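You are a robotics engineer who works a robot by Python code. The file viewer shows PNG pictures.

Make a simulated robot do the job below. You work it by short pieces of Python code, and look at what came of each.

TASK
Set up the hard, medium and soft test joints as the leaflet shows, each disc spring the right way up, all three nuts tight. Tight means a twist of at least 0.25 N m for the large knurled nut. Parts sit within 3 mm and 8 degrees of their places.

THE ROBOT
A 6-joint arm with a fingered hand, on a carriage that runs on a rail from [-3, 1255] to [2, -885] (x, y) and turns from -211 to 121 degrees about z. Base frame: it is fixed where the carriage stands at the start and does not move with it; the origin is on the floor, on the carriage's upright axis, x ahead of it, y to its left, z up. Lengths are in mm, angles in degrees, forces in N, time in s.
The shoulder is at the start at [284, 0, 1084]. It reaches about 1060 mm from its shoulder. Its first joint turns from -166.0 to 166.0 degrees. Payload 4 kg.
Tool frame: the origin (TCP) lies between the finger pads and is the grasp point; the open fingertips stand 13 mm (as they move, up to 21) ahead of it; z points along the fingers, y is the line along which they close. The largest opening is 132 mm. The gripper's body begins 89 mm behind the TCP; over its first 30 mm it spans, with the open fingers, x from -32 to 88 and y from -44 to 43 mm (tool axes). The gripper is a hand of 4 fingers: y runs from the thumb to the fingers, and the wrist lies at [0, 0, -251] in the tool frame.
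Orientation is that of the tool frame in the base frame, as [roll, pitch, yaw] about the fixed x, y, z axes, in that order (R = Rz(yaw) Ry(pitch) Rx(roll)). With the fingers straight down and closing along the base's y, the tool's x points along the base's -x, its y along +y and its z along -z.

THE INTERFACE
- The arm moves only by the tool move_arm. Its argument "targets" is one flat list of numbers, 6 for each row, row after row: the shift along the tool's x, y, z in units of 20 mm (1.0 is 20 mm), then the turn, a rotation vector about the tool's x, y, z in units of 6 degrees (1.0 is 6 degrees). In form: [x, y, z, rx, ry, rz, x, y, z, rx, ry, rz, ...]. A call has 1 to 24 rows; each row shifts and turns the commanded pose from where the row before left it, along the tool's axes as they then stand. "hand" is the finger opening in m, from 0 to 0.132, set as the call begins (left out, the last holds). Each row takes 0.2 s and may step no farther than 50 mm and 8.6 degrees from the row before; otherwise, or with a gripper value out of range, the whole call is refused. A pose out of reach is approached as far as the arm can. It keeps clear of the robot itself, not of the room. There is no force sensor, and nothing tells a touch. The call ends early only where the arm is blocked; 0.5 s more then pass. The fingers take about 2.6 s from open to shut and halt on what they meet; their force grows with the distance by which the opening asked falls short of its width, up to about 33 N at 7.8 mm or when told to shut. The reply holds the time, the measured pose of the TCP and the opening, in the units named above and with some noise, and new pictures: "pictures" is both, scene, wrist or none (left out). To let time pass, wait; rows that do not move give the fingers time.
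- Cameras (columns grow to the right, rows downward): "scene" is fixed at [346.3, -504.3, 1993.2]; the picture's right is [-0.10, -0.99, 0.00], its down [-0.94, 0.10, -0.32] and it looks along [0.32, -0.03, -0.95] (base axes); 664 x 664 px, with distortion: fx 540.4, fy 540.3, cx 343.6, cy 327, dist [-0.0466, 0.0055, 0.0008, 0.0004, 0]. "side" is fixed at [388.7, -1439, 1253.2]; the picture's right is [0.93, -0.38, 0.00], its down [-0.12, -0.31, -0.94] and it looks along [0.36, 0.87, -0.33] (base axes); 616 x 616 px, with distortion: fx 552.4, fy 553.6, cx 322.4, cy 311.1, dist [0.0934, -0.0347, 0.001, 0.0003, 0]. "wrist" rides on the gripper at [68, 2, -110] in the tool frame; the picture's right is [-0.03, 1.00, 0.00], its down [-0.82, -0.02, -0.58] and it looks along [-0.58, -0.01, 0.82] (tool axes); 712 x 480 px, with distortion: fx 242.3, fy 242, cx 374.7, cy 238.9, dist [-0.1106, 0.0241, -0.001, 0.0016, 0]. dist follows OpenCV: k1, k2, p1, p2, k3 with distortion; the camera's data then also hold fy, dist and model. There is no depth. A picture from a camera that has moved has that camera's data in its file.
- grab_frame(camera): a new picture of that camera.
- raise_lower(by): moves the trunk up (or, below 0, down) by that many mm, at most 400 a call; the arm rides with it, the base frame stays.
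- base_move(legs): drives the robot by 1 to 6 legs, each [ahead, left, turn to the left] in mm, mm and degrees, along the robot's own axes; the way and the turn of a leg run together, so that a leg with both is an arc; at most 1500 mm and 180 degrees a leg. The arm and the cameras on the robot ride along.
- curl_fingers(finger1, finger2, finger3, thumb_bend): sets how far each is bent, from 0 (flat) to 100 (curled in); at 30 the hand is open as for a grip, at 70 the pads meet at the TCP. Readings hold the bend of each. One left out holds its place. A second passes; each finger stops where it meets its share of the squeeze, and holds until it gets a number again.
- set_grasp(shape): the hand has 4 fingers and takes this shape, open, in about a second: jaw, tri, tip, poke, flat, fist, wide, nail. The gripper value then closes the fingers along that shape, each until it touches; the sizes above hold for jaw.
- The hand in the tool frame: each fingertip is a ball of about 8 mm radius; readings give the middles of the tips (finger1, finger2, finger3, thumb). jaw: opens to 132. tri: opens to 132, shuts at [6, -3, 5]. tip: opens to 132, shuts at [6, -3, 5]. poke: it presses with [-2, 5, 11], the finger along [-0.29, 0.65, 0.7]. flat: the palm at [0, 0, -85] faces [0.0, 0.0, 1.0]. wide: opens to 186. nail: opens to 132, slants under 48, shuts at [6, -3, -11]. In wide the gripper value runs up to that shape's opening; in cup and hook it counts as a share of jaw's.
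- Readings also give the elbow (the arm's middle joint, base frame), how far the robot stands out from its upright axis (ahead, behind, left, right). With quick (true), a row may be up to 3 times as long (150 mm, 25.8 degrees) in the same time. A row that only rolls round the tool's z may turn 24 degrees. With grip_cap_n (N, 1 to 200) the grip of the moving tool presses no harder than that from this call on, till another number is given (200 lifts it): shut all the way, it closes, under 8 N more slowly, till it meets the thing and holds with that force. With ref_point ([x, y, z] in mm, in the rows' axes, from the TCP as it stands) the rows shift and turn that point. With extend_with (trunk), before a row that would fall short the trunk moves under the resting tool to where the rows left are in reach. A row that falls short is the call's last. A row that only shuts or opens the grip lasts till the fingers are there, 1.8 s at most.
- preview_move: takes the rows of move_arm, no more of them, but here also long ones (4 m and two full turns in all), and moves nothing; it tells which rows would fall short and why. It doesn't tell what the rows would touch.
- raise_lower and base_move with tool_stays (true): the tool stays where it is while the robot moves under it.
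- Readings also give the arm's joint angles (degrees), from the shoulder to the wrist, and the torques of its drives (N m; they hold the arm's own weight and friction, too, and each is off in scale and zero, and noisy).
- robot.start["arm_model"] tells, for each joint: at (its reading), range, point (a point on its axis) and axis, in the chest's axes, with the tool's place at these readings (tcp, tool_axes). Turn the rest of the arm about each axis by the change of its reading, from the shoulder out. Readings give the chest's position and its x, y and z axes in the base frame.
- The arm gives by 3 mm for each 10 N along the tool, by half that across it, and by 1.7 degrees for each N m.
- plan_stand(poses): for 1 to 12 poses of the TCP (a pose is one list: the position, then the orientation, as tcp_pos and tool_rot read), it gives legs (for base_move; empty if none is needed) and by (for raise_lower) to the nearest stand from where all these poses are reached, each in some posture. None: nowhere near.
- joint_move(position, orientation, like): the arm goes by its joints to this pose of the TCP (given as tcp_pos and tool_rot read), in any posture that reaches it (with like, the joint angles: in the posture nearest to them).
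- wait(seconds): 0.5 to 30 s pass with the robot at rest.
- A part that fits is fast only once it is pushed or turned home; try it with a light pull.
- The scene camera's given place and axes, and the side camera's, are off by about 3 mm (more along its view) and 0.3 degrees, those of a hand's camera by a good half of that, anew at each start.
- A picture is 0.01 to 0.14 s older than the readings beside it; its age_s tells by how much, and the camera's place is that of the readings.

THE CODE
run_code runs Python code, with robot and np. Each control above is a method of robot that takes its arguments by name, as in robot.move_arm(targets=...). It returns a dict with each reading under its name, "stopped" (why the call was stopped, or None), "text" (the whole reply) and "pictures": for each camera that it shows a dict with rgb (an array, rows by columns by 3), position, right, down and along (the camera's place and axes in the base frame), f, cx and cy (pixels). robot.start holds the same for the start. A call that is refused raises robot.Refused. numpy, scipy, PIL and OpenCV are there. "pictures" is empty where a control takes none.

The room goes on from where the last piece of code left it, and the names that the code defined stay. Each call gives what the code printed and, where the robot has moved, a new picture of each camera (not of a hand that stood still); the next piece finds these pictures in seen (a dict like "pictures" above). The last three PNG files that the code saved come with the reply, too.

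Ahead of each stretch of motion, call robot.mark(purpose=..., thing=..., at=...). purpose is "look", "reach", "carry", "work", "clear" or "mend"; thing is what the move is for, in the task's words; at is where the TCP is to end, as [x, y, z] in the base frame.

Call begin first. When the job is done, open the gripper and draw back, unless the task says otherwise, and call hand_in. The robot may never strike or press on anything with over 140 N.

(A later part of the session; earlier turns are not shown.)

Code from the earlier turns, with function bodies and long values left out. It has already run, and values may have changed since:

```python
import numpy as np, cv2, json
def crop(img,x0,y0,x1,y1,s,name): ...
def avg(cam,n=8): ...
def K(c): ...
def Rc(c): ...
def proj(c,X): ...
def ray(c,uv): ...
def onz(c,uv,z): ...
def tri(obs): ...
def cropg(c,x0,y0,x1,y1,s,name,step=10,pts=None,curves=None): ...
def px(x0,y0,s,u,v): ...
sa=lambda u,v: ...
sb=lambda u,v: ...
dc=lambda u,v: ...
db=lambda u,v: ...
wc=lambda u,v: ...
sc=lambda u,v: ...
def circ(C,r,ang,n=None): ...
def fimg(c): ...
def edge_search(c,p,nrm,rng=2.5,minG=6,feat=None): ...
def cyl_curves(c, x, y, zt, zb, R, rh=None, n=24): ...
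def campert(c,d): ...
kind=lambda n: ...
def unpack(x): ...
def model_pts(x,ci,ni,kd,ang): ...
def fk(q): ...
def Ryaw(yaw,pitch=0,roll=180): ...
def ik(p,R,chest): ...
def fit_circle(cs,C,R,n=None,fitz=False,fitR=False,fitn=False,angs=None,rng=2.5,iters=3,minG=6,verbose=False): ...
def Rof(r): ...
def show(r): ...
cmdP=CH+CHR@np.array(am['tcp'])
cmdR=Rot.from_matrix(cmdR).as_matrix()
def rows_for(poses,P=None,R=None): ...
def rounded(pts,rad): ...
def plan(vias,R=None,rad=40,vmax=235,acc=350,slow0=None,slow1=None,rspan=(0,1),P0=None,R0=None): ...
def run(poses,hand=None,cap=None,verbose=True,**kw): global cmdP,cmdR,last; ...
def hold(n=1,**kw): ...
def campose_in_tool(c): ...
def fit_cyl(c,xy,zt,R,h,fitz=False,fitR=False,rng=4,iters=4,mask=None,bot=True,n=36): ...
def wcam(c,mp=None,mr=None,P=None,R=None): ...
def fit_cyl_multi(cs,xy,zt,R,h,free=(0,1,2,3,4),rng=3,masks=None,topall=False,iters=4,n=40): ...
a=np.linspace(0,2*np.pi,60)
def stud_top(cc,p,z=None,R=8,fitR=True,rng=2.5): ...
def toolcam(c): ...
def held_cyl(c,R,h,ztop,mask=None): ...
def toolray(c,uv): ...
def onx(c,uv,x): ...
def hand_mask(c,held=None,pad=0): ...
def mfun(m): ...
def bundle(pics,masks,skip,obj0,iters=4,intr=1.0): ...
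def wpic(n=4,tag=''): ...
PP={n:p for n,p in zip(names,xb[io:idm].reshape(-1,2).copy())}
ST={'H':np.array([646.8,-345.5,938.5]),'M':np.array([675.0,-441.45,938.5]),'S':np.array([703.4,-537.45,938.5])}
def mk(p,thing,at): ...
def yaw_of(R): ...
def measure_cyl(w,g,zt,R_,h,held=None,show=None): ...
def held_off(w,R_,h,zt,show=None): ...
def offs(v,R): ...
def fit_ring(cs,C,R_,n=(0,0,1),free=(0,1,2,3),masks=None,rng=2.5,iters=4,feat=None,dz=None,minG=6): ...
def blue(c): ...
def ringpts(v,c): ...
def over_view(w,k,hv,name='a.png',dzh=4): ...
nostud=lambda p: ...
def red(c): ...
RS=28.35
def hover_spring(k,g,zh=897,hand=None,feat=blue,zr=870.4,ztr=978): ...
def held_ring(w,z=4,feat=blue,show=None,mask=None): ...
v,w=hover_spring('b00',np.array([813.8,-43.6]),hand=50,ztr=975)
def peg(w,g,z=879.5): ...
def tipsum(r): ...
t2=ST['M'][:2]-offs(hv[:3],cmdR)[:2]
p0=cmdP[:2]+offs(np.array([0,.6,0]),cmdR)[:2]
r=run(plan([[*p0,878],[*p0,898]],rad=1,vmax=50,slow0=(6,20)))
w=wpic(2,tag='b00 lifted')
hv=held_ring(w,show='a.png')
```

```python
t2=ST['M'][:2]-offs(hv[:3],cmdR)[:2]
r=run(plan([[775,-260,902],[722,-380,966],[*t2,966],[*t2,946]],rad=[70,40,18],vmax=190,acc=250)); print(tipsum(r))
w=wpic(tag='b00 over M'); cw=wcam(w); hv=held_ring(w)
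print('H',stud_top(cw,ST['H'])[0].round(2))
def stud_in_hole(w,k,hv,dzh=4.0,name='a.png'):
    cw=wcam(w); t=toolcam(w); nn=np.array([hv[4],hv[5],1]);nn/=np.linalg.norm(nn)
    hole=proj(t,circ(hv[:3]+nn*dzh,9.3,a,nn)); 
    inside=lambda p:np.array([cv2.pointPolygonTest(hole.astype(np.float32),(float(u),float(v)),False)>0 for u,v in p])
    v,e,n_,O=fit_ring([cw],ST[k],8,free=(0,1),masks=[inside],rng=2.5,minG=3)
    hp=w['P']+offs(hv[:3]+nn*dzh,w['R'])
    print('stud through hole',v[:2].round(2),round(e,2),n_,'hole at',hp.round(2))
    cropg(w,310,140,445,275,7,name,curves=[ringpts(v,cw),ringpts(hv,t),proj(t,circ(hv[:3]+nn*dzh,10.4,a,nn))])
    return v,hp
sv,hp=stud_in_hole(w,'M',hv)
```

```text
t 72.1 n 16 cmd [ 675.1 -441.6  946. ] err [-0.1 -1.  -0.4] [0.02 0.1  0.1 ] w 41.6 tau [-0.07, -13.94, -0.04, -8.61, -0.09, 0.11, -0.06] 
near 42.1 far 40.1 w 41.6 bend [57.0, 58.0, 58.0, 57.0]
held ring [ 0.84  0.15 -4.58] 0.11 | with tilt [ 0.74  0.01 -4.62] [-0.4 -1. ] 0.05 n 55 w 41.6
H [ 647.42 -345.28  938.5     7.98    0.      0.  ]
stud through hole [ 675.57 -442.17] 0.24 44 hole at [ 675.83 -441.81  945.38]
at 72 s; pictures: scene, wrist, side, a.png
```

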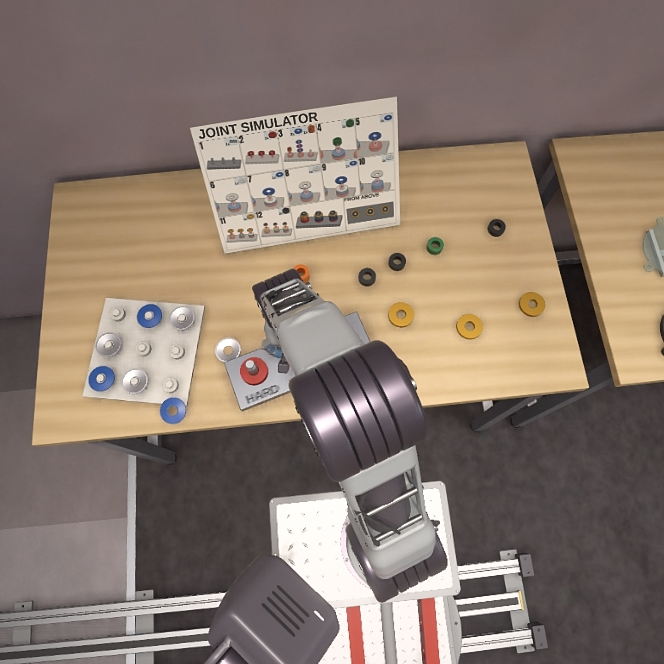

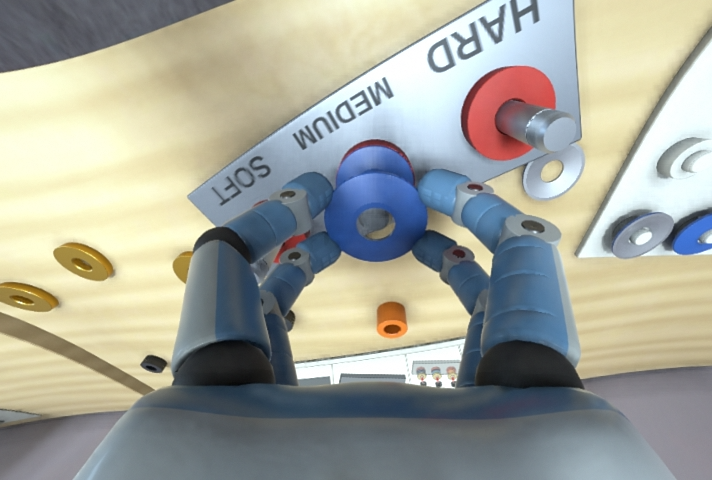

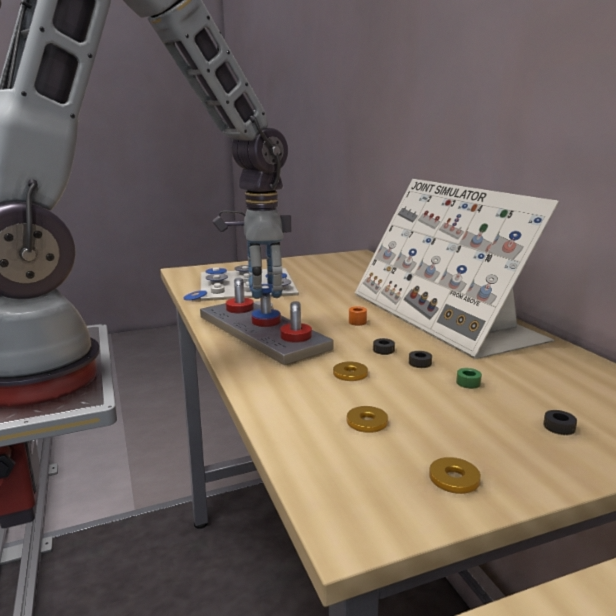

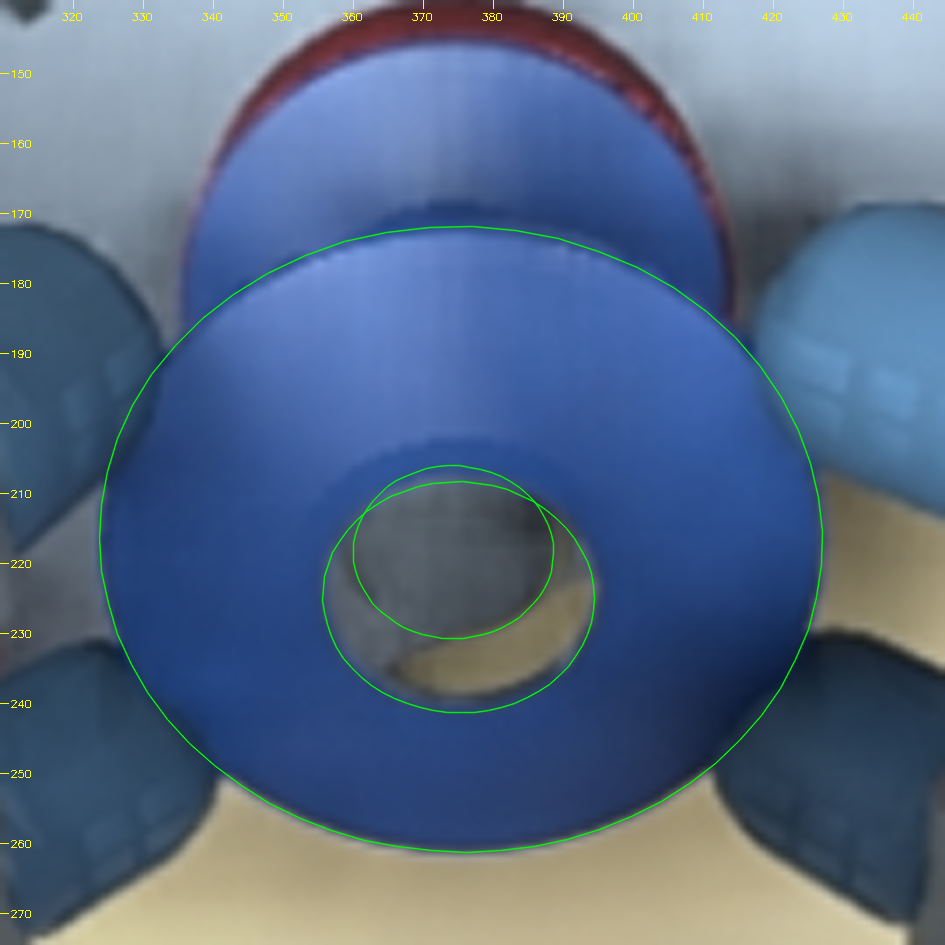

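```python
def seat_spring(k,sv,hp,zrim,hv,thing='disc spring',open_to=50,feat=blue,zexp=None):
    t2=cmdP[:2]+(sv[:2]-hp[:2]); zt=zrim-hv[2]
    r=run(plan([[*t2,cmdP[2]-1.5],[*t2,zt]],rad=1,vmax=65,slow0=(12,22))); print(tipsum(r))
    w=wpic(2,tag='down '+k)
    try: held_ring(w,feat=feat,mask=lambda p:nostud(p)&mfun(hand_mask(w,pad=-1.5))(p))
    except Exception as e: print(e)
    mk('clear',thing,[*t2,965])
    r=hold(1,hand=open_to)
    w=wpic(tag='released '+k); cw=wcam(w); mm=mfun(hand_mask(w))
    v,e,n_,O=fit_ring([cw],[*ST[k][:2],zrim-4 if zexp is None else zexp],RS,free=(0,1,2),masks=[lambda p:nostud(p)&mm(p)],feat=feat);print('seated rim',v[:3].round(2),round(e,2))
    cropg(w,290,130,470,310,5,'b.png',curves=[ringpts(v,cw)[::1]],step=20); return w
w=seat_spring('M',sv,hp,895.7,hv)
v,w=hover_spring('b01',np.array([799.3,-118.2]),ztr=975)
```

```text
t 73.7 n 6 cmd [ 674.9 -442.   900.3] err [ 0.1 -0.7 -0.6] [0.02 0.1  0.1 ] w 41.6 tau [-0.12, -14.92, -0.2, -6.93, 0.01, 0.02, -0.06] 
near 42.1 far 40.1 w 41.6 bend [57.0, 58.0, 58.0, 57.0]
held ring [ 0.63  0.18 -4.53] 0.16 | with tilt [ 0.65  0.08 -4.58] [-0.5 -0.9] 0.11 n 39 w 41.6
t 74.9 n 1 cmd [ 674.9 -442.   900.3] err [ 0.  -0.7 -0.7] [0.02 0.1  0.1 ] w 48.8 tau [0.45, -15.11, -0.07, -7.2, -0.02, 0.11, -0.11] 
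seated rim [ 674.51 -441.78  892.91] 0.42
t 77.9 n 13 cmd [ 799.3 -118.2  897. ] err [-0.7 -2.4 -1.6] [0.02 0.1  0.1 ] w 49.3 tau [0.55, -27.18, -0.23, -10.75, 0.07, 0.02, -0.15] 
b01 [ 799.57 -117.67  869.64] 0.05 shift [0.3 0.5]
at 78 s; pictures: scene, wrist, side, b.png, a.png
```

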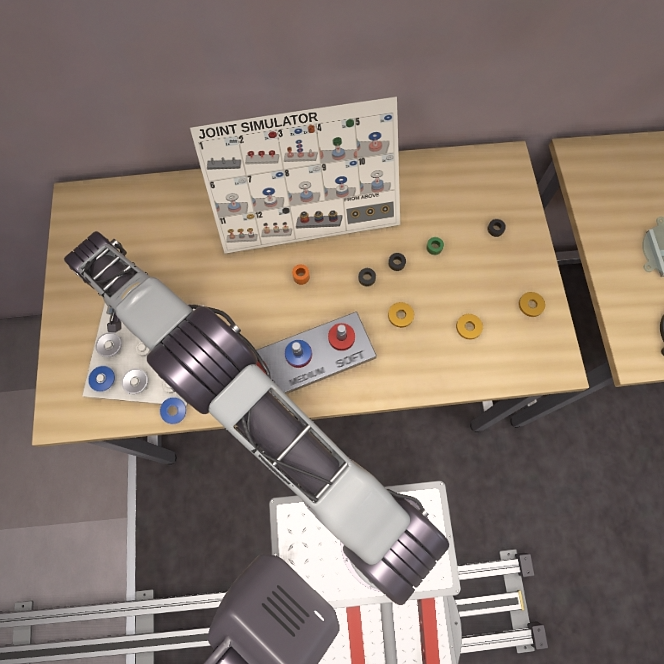

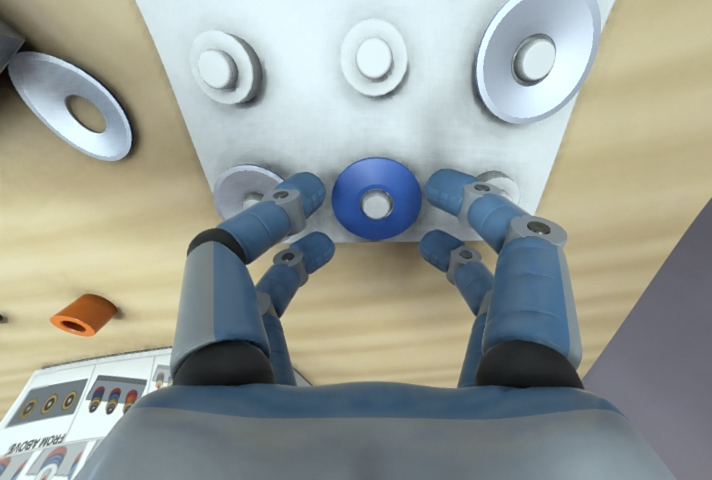

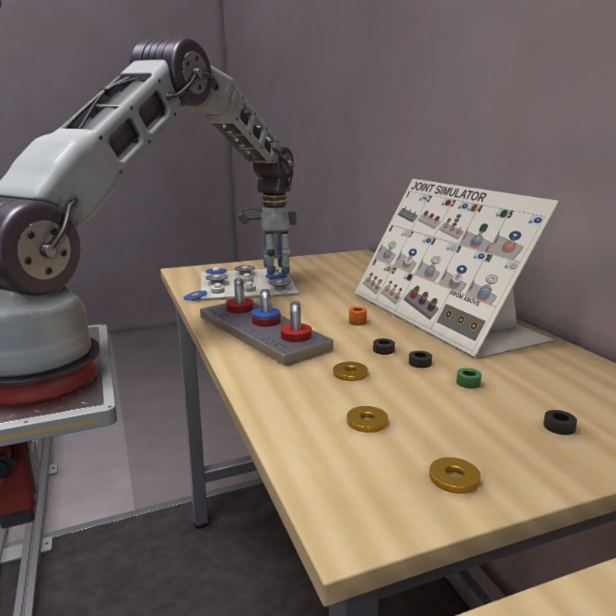

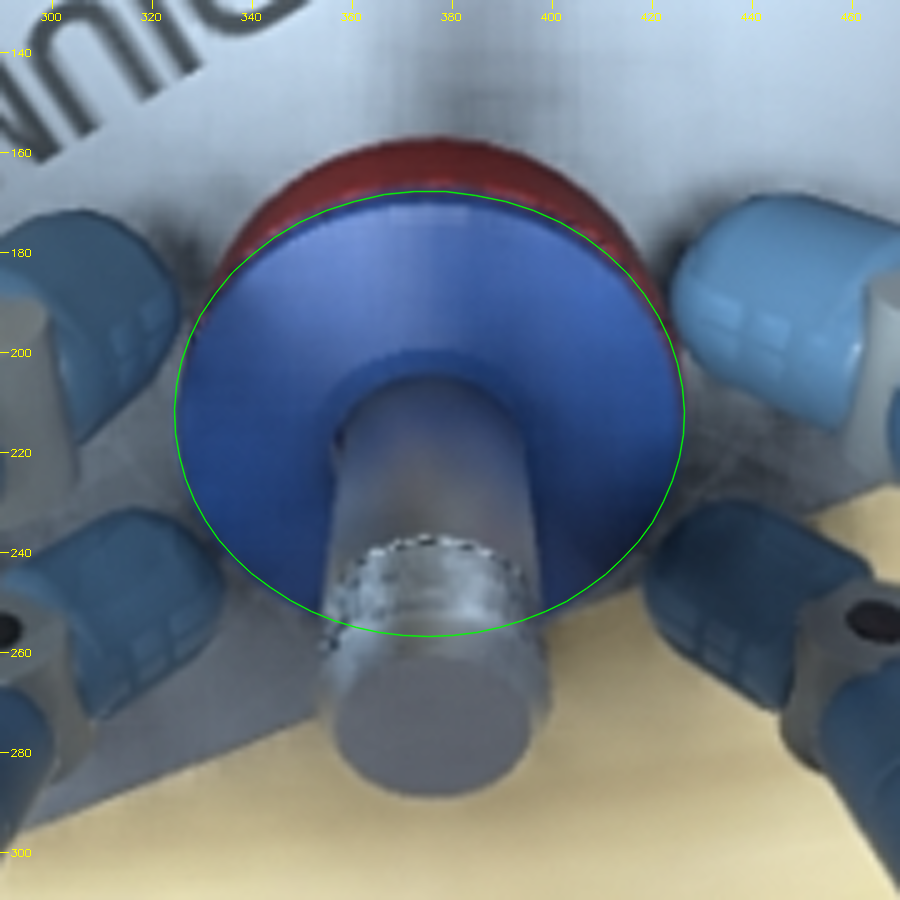

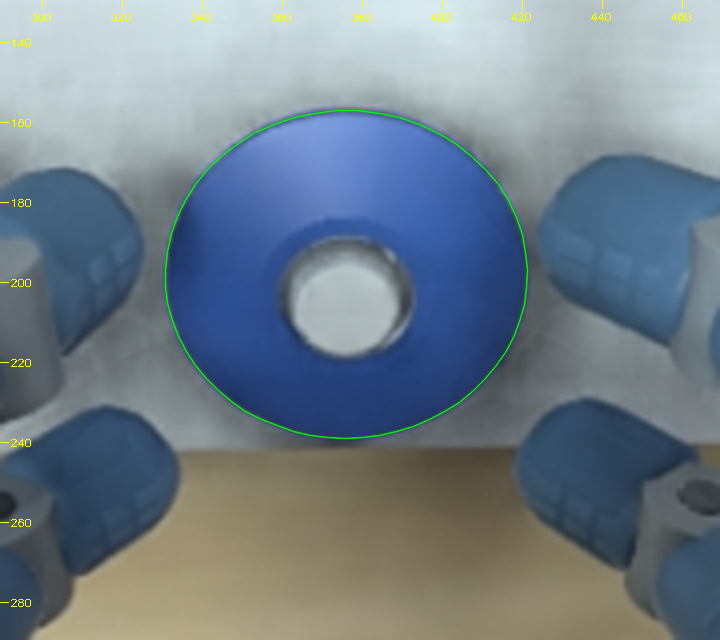

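```python
def grip_spring(v,tag,feat=blue,dz=4.9):
    r=run(plan([[*(v[:2]-offs(np.array([.6,.1,0]),cmdR)[:2]),v[2]+dz]],vmax=55))
    r=hold(1,hand=38.5,cap=3); print(tipsum(r))
    w=wpic(2,tag=tag+' grip'); hv=held_ring(w,feat=feat,show='c.png')
    assert 39.5<r['gripper_width']<44 and abs(hv[2]+4.8)<1.6 and np.abs(np.degrees(hv[4:])).max()<3.5
    return hv
def carry_spring(k,hv,via,tag,feat=blue,zh=946,dzh=4.0):
    t2=ST[k][:2]-offs(hv[:3],cmdR)[:2]
    mk('carry','disc spring',[*t2,902])
    r=run(plan([[*cmdP[:2],904]]+via+[[*t2,966],[*t2,zh]],rad=[16]+[60]*(len(via)-1)+[40,18],vmax=190,acc=250,slow0=(7,22))); print(tipsum(r))
    w=wpic(tag=tag+' over '+k); hv=held_ring(w,feat=feat)
    sv,hp=stud_in_hole(w,k,hv,dzh); return hv,sv,hp
ST['M'][:2]=[675.6,-442.0]
hv=grip_spring(v,'b01')
hv,sv,hp=carry_spring('M',hv,[[772,-262,904],[722,-380,966]],'b01')
```

```text
t 79.0 n 3 cmd [ 799.  -117.7  874.5] err [-0.2 -1.  -1.8] [0.02 0.1  0.1 ] w 49.3 tau [0.13, -26.87, -0.06, -10.34, -0.01, 0.03, -0.1] 
t 79.6 n 1 cmd [ 799.  -117.7  874.5] err [-0.1 -1.  -1.8] [0.02 0.1  0.1 ] w 42.0 tau [0.42, -26.39, 0.18, -11.1, 0.0, 0.03, -0.12] 
near 42.3 far 42.4 w 42.0 bend [57.0, 57.0, 57.0, 57.0]
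held ring [ 0.69  0.3  -3.85] 0.18 | with tilt [ 0.97  0.27 -4.48] [-1.  -0.3] 0.06 n 62 w 42.0
t 83.2 n 16 cmd [ 674.6 -442.1  946. ] err [-0.1 -1.9 -0.9] [0.02 0.1  0.1 ] w 42.0 tau [0.51, -14.2, 0.02, -8.54, -0.1, 0.19, -0.03] 
near 42.3 far 42.4 w 42.0 bend [57.0, 57.0, 58.0, 57.0]
held ring [ 1.04  0.13 -4.07] 0.04 | with tilt [ 1.11  0.1  -4.25] [-0.3 -0.3] 0.07 n 60 w 42.0
stud through hole [ 676.13 -441.5 ] 0.22 46 hole at [ 675.68 -442.21  945.75]
at 83 s; pictures: scene, wrist, side, c.png, a.png
```

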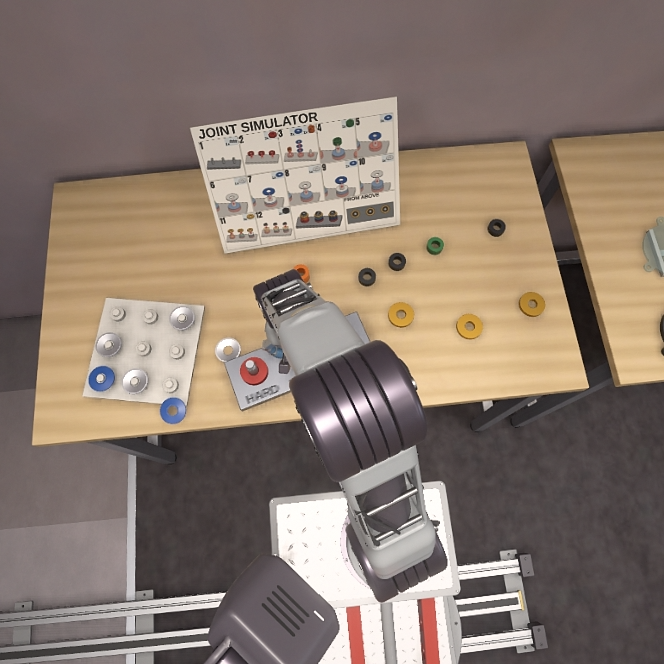

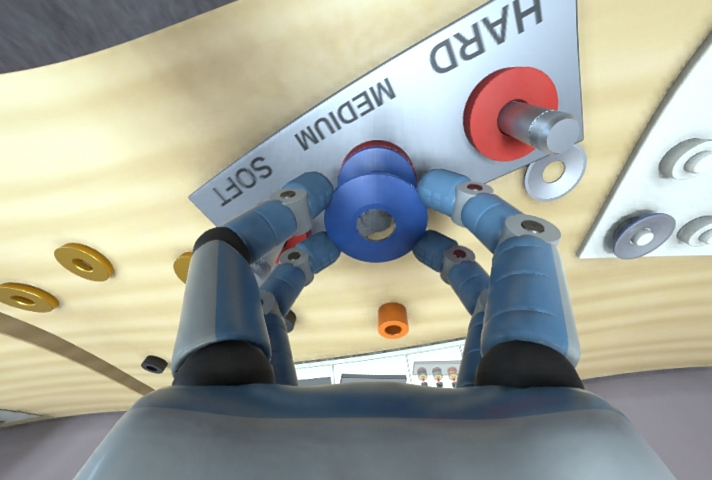

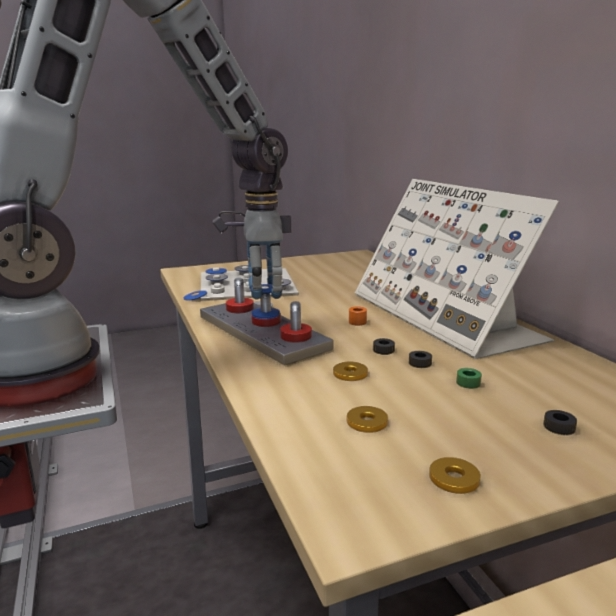

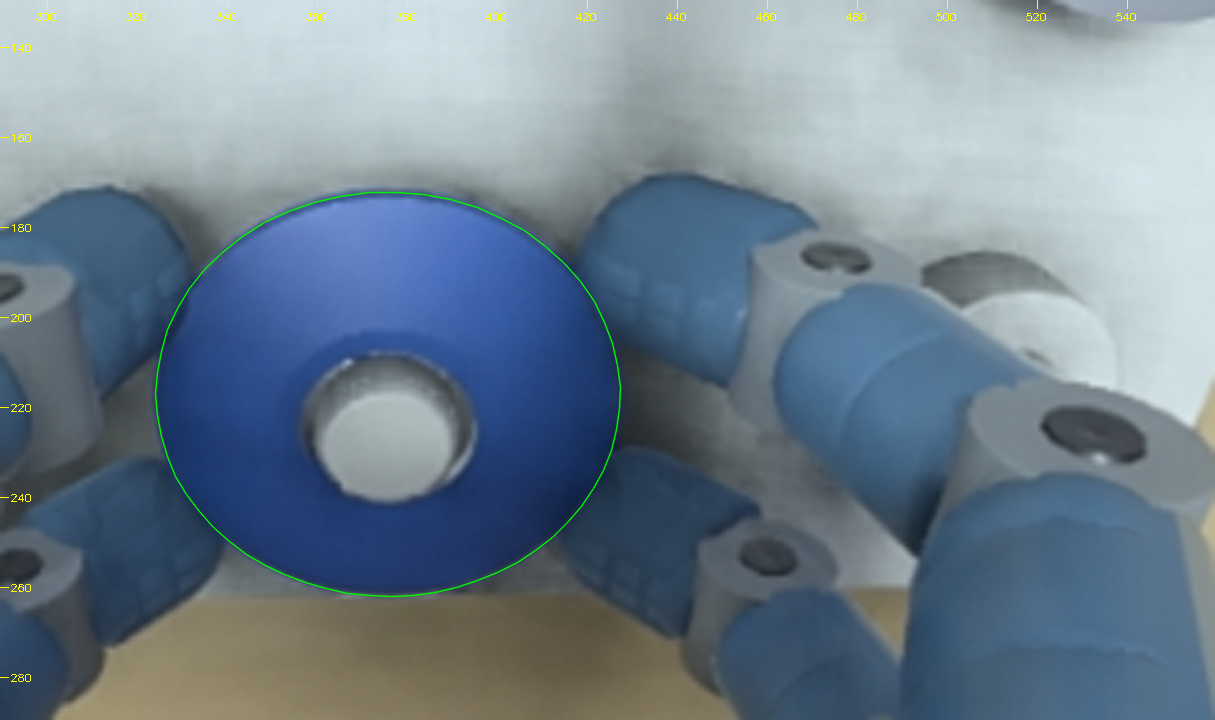

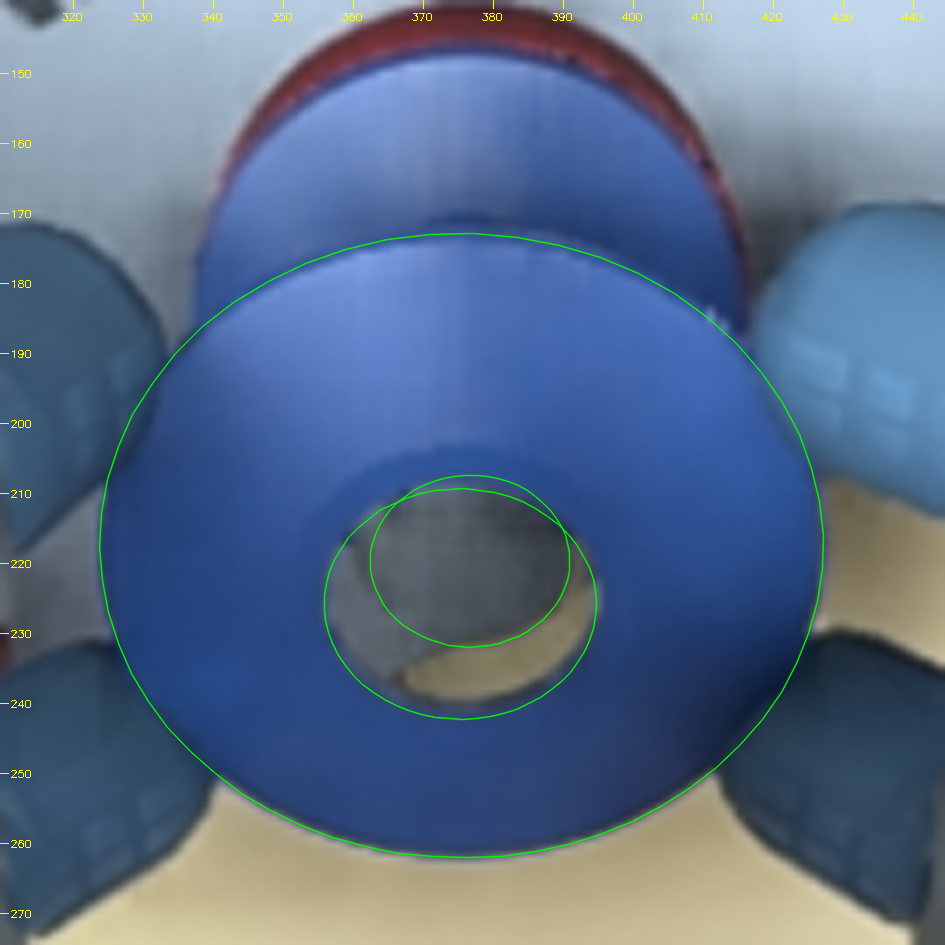

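```python
w=seat_spring('M',sv,hp,898,hv,zexp=894.5)
g=PP['orange']; mk('reach','orange sleeve',[*g,877])
r=run(plan([[*cmdP[:2],975],[*g,965],[*g,904]],Ryaw(175),rad=[38,55],rspan=(.2,.85)))
w=wpic(tag='orange hover'); v=measure_cyl(w,g,880,18.75,28,show='a.png')
```

```text
t 84.8 n 6 cmd [ 675.  -441.4  902.2] err [ 0.2 -1.8 -0.6] [0.02 0.1  0.1 ] w 42.0 tau [0.45, -15.2, 0.06, -7.01, -0.02, 0.06, -0.1] 
near 42.3 far 42.4 w 42.0 bend [57.0, 57.0, 58.0, 57.0]
held ring [ 0.93  0.14 -4.05] 0.07 | with tilt [ 1.02  0.12 -4.2 ] [-0.3 -0.3] 0.08 n 45 w 42.0
t 85.9 n 1 cmd [ 675.  -441.4  902.2] err [ 0.2 -1.8 -0.6] [0.02 0.1  0.1 ] w 49.4 tau [0.59, -15.39, -0.05, -7.34, 0.0, 0.12, -0.1] 
seated rim [ 676.05 -441.53  895.51] 0.18
t 88.3 n 10 cmd [ 866.6 -460.4  904. ] err [-1.3 -1.2 -2.3] [-0.1   0.01 -0.1 ] w 49.7 tau [0.21, -22.61, 0.3, -9.6, 0.03, 0.1, -0.12] 
measured [ 866.01 -460.16  882.57   18.75] res 0.07 shift [-0.6  0.3]
at 88 s; pictures: scene, wrist, side, b.png, a.png
```

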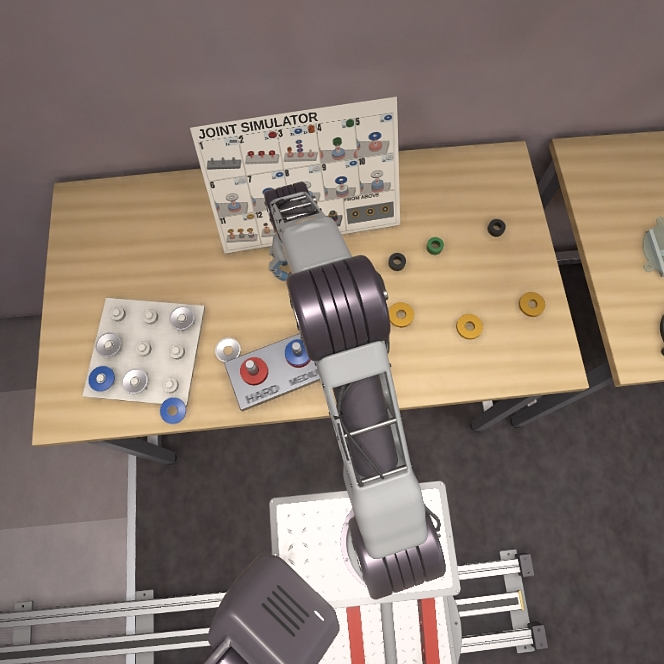

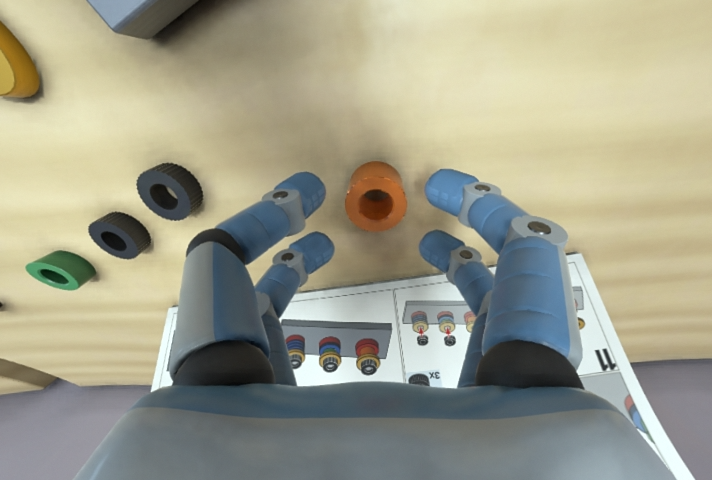

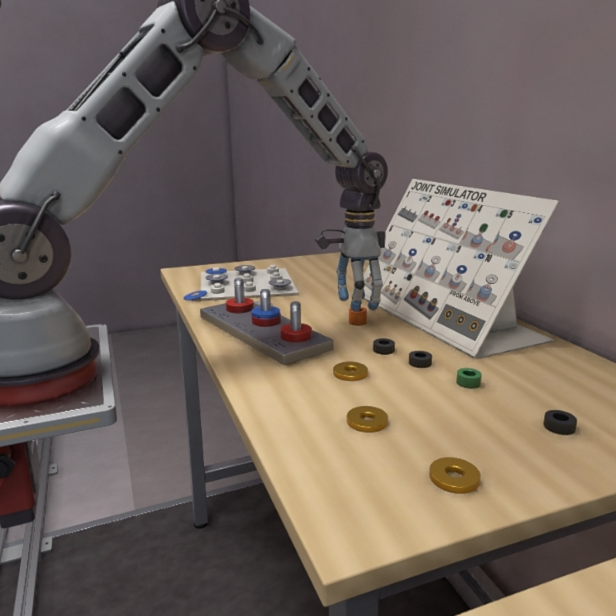

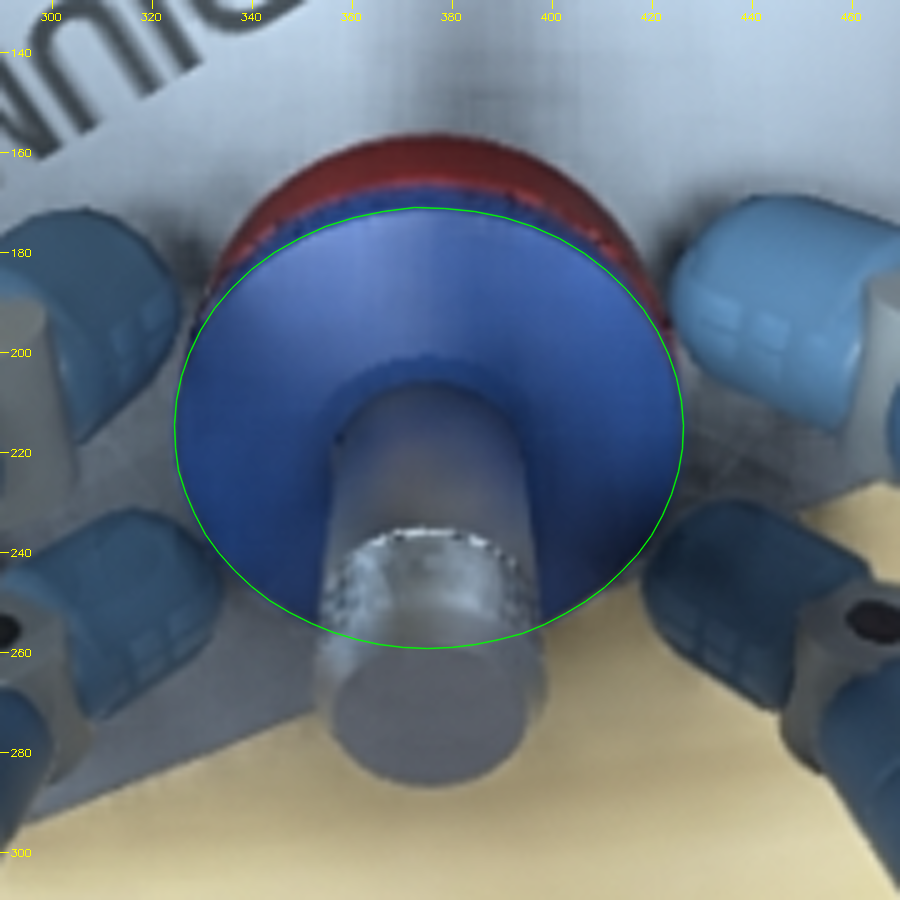

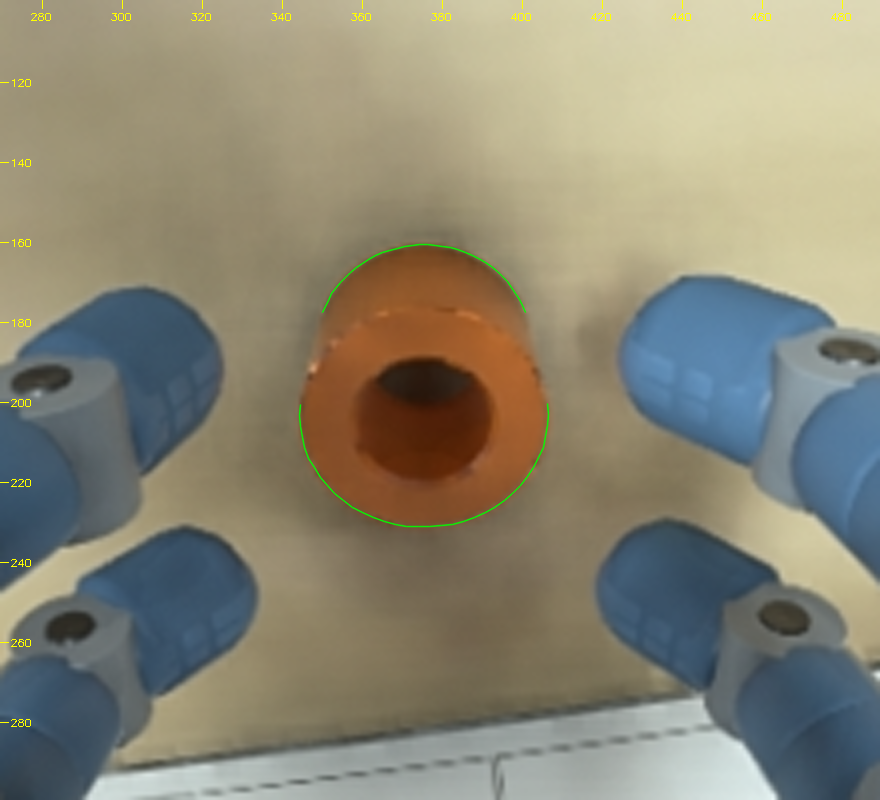

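```python
r=run(plan([[*(v[:2]-offs(np.array([.6,.2,0]),cmdR)[:2]),874]],vmax=70),hand=34)
r=hold(1,hand=10,cap=6); print(tipsum(r))
w=wpic(tag='orange grip'); ho=held_off(w,18.75,28,7,show='c.png')
```

```text
t 89.5 n 3 cmd [ 865.4 -460.3  874. ] err [ 0.2 -1.2 -1.2] [-0.1   0.01 -0.1 ] w 33.9 tau [0.2, -22.85, 0.04, -9.46, -0.03, 0.02, -0.1] 
t 91.1 n 1 cmd [ 865.4 -460.3  874. ] err [ 0.6 -0.4 -0.7] [-0.1   0.01 -0.1 ] w 21.0 tau [0.39, -23.89, 0.13, -10.31, -0.09, 0.17, -0.05] 
near 17.0 far 17.7 w 21.0 bend [65.0, 65.0, 65.0, 64.0]
held (tool-aligned) [-0.11 -0.23  7.99 18.75] res 0.15 w 21.0
at 91 s; pictures: scene, wrist, side, c.png
```

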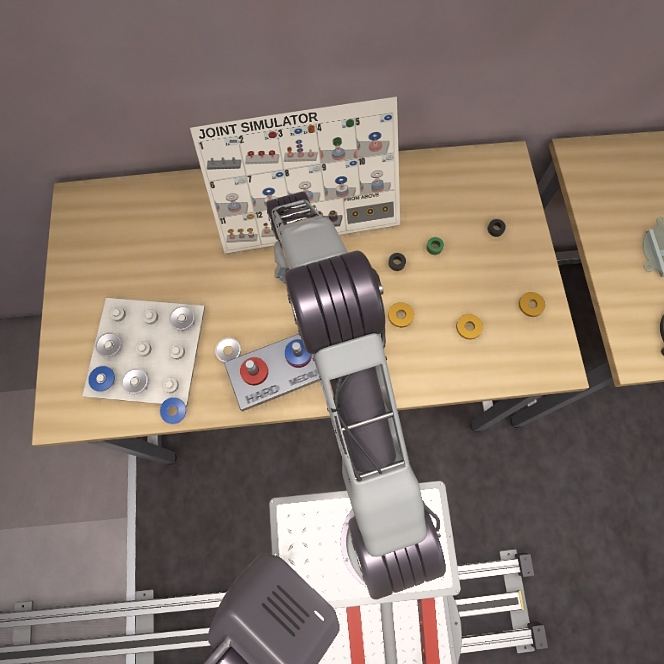

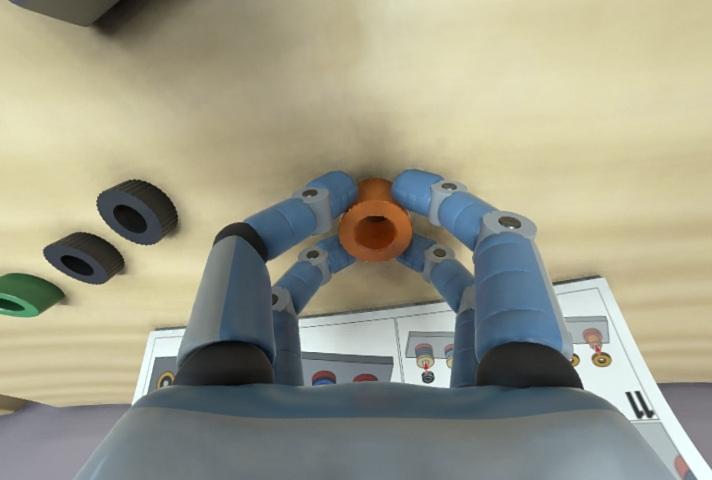

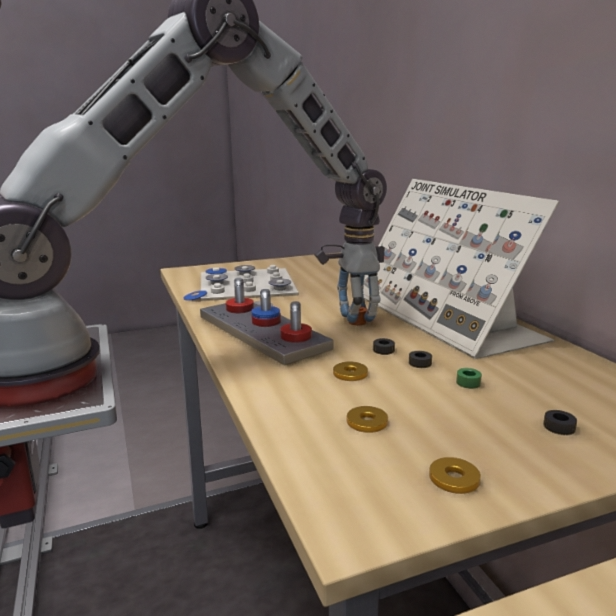

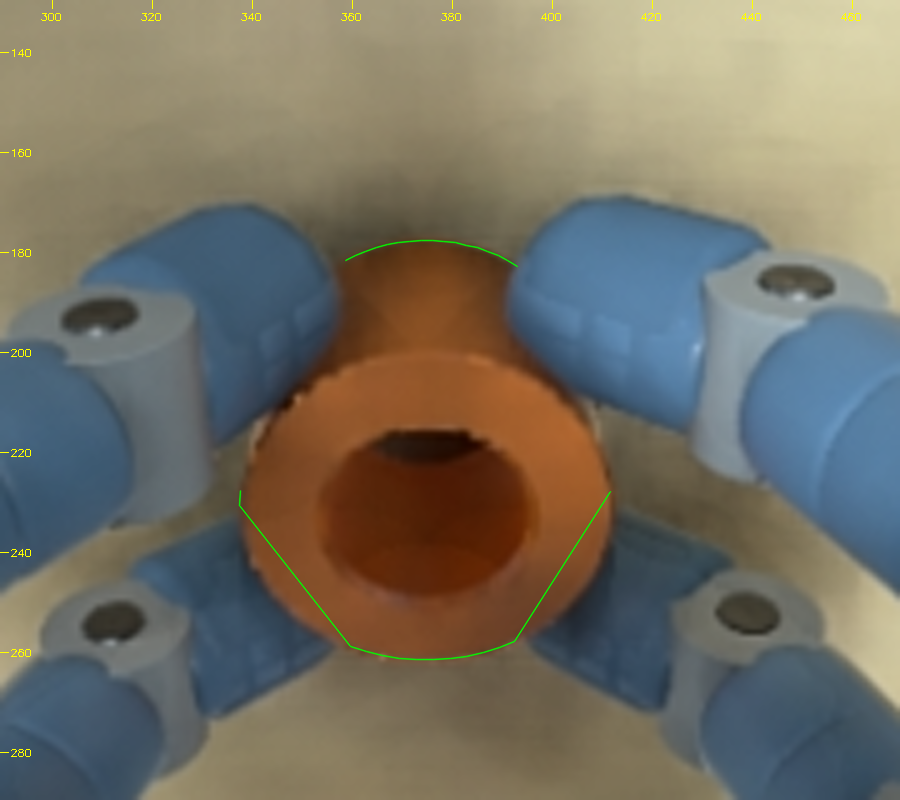

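```python
ST['H'][:2]=[647.2,-345.7]
ho=ho+[.4,0,-.7]
t2=ST['H'][:2]-offs(ho,cmdR)[:2]
mk('carry','orange sleeve',[*t2,910])
r=run(plan([[*cmdP[:2],985],[*t2,985],[*t2,962.5]],Ryaw(175),rad=[80,22],slow0=(5,50))); print(tipsum(r))
w=wpic(tag='orange over H'); cw=wcam(w); ho2=held_off(w,18.85,28.4,7)
def foot_check(w,k,zt,R_,h,mask):
    cw=wcam(w); v,e,cv=fit_cyl(cw,ST[k][:2],zt,R_,h,mask=mask,rng=3); print('stack under',v.round(2),round(e,2)); return v,cv
mm=mfun(hand_mask(w,(19,-7,21)))
v,cv=foot_check(w,'H',888.8,28.9,15,mm)
p=ST['H'];cu=[proj(cw,circ(p,8,a)),proj(cw,circ(p-[0,0,49.7],10,a))]+cv
cropg(w,310,130,445,275,7,'a.png',curves=cu);
```

```text
t 93.8 n 11 cmd [ 646.9 -345.4  962.5] err [-0.3 -0.6  0.5] [-0.1   0.01 -0.1 ] w 20.2 tau [0.61, -15.27, -0.28, -9.56, 0.05, 0.03, -0.15] 
near 16.3 far 16.3 w 20.2 bend [66.0, 65.0, 65.0, 64.0]
held (tool-aligned) [ 0.19 -0.06  7.63 18.85] res 0.07 w 20.2
stack under [ 646.29 -346.34  888.8    28.9 ] 0.04
at 94 s; pictures: scene, wrist, side, a.png
```

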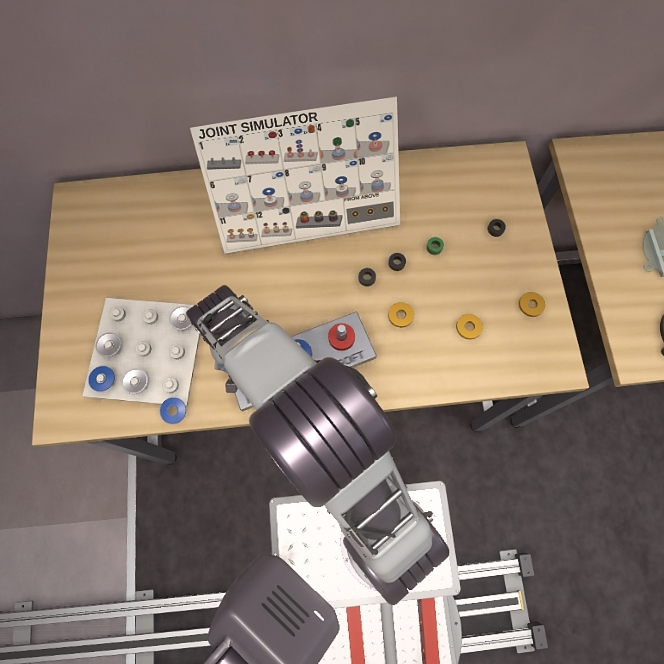

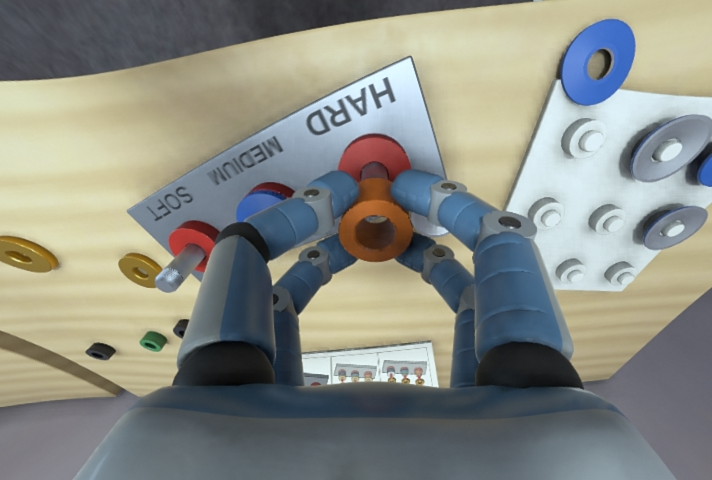

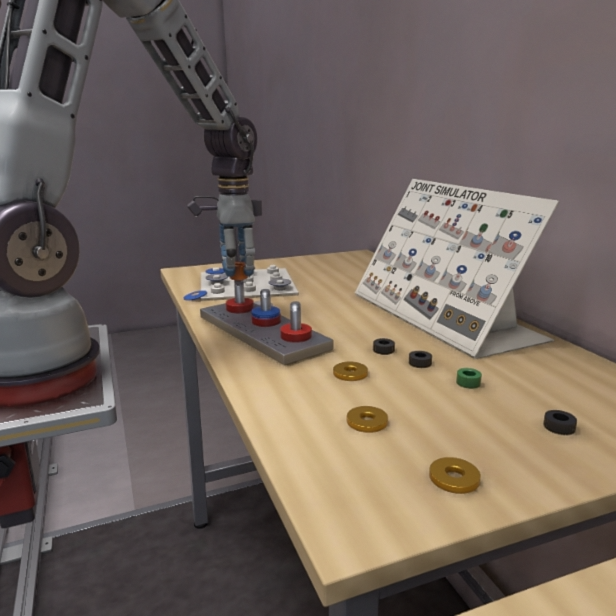

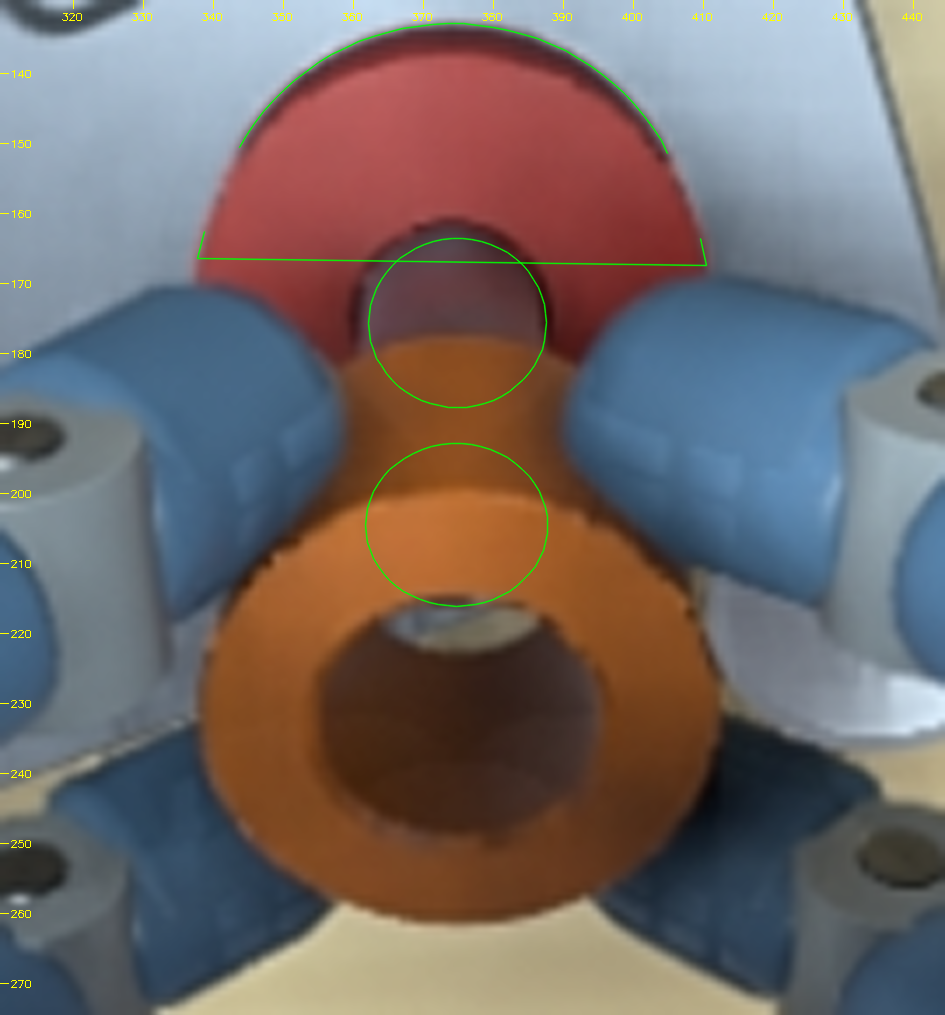

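```python
t2=np.array([646.45,-346.2])-offs(ho2,cmdR)[:2]
r=run(plan([[*t2,961],[*t2,910.3]],rad=1,vmax=65,slow0=(10,22))); print(tipsum(r))
w=wpic(2,tag='orange down'); held_off(w,18.85,28.4,7)
mk('clear','orange sleeve',[*t2,965])
r=hold(1,hand=36)
w=wpic(tag='orange released'); print('H',stud_top(wcam(w),ST['H'])[0].round(2)); cropg(w,290,130,470,310,5,'b.png',step=20);
g=PP['green']; mk('reach','green sleeve',[*g,870])
r=run(plan([[*cmdP[:2],985],[*g,975],[*g,895]],Ryaw(190),rad=[30,70],rspan=(.2,.85)))
w=wpic(tag='green hover'); v=measure_cyl(w,g,870.5,18.75,18,show='a.png')
```

```text
t 95.5 n 7 cmd [ 646.3 -346.1  910.3] err [-0.1  0.4  0.8] [-0.1   0.01 -0.1 ] w 20.2 tau [0.47, -16.17, 0.02, -7.93, 0.02, 0.11, -0.15] 
near 17.0 far 16.3 w 20.2 bend [66.0, 65.0, 65.0, 64.0]
held (tool-aligned) [-0.02  0.06  8.39 18.85] res 0.19 w 20.2
t 97.0 n 1 cmd [ 646.3 -346.1  910.3] err [-0.1  0.3  1.1] [-0.1   0.01 -0.1 ] w 36.0 tau [0.45, -15.72, 0.11, -8.05, -0.01, 0.11, -0.09] 
H [ 646.25 -346.02  938.5     7.94    0.      0.  ]
t 100.9 n 17 cmd [ 911.7 -778.1  895. ] err [-0.2 -0.5 -1.4] [-0.2  -0.03 -0.3 ] w 36.0 tau [0.76, -24.85, -0.3, -10.53, -0.03, 0.02, -0.12] 
measured [ 909.89 -777.66  871.07   18.75] res 0.08 shift [-1.8  0.4]
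at 101 s; pictures: scene, wrist, side, b.png, a.png
```

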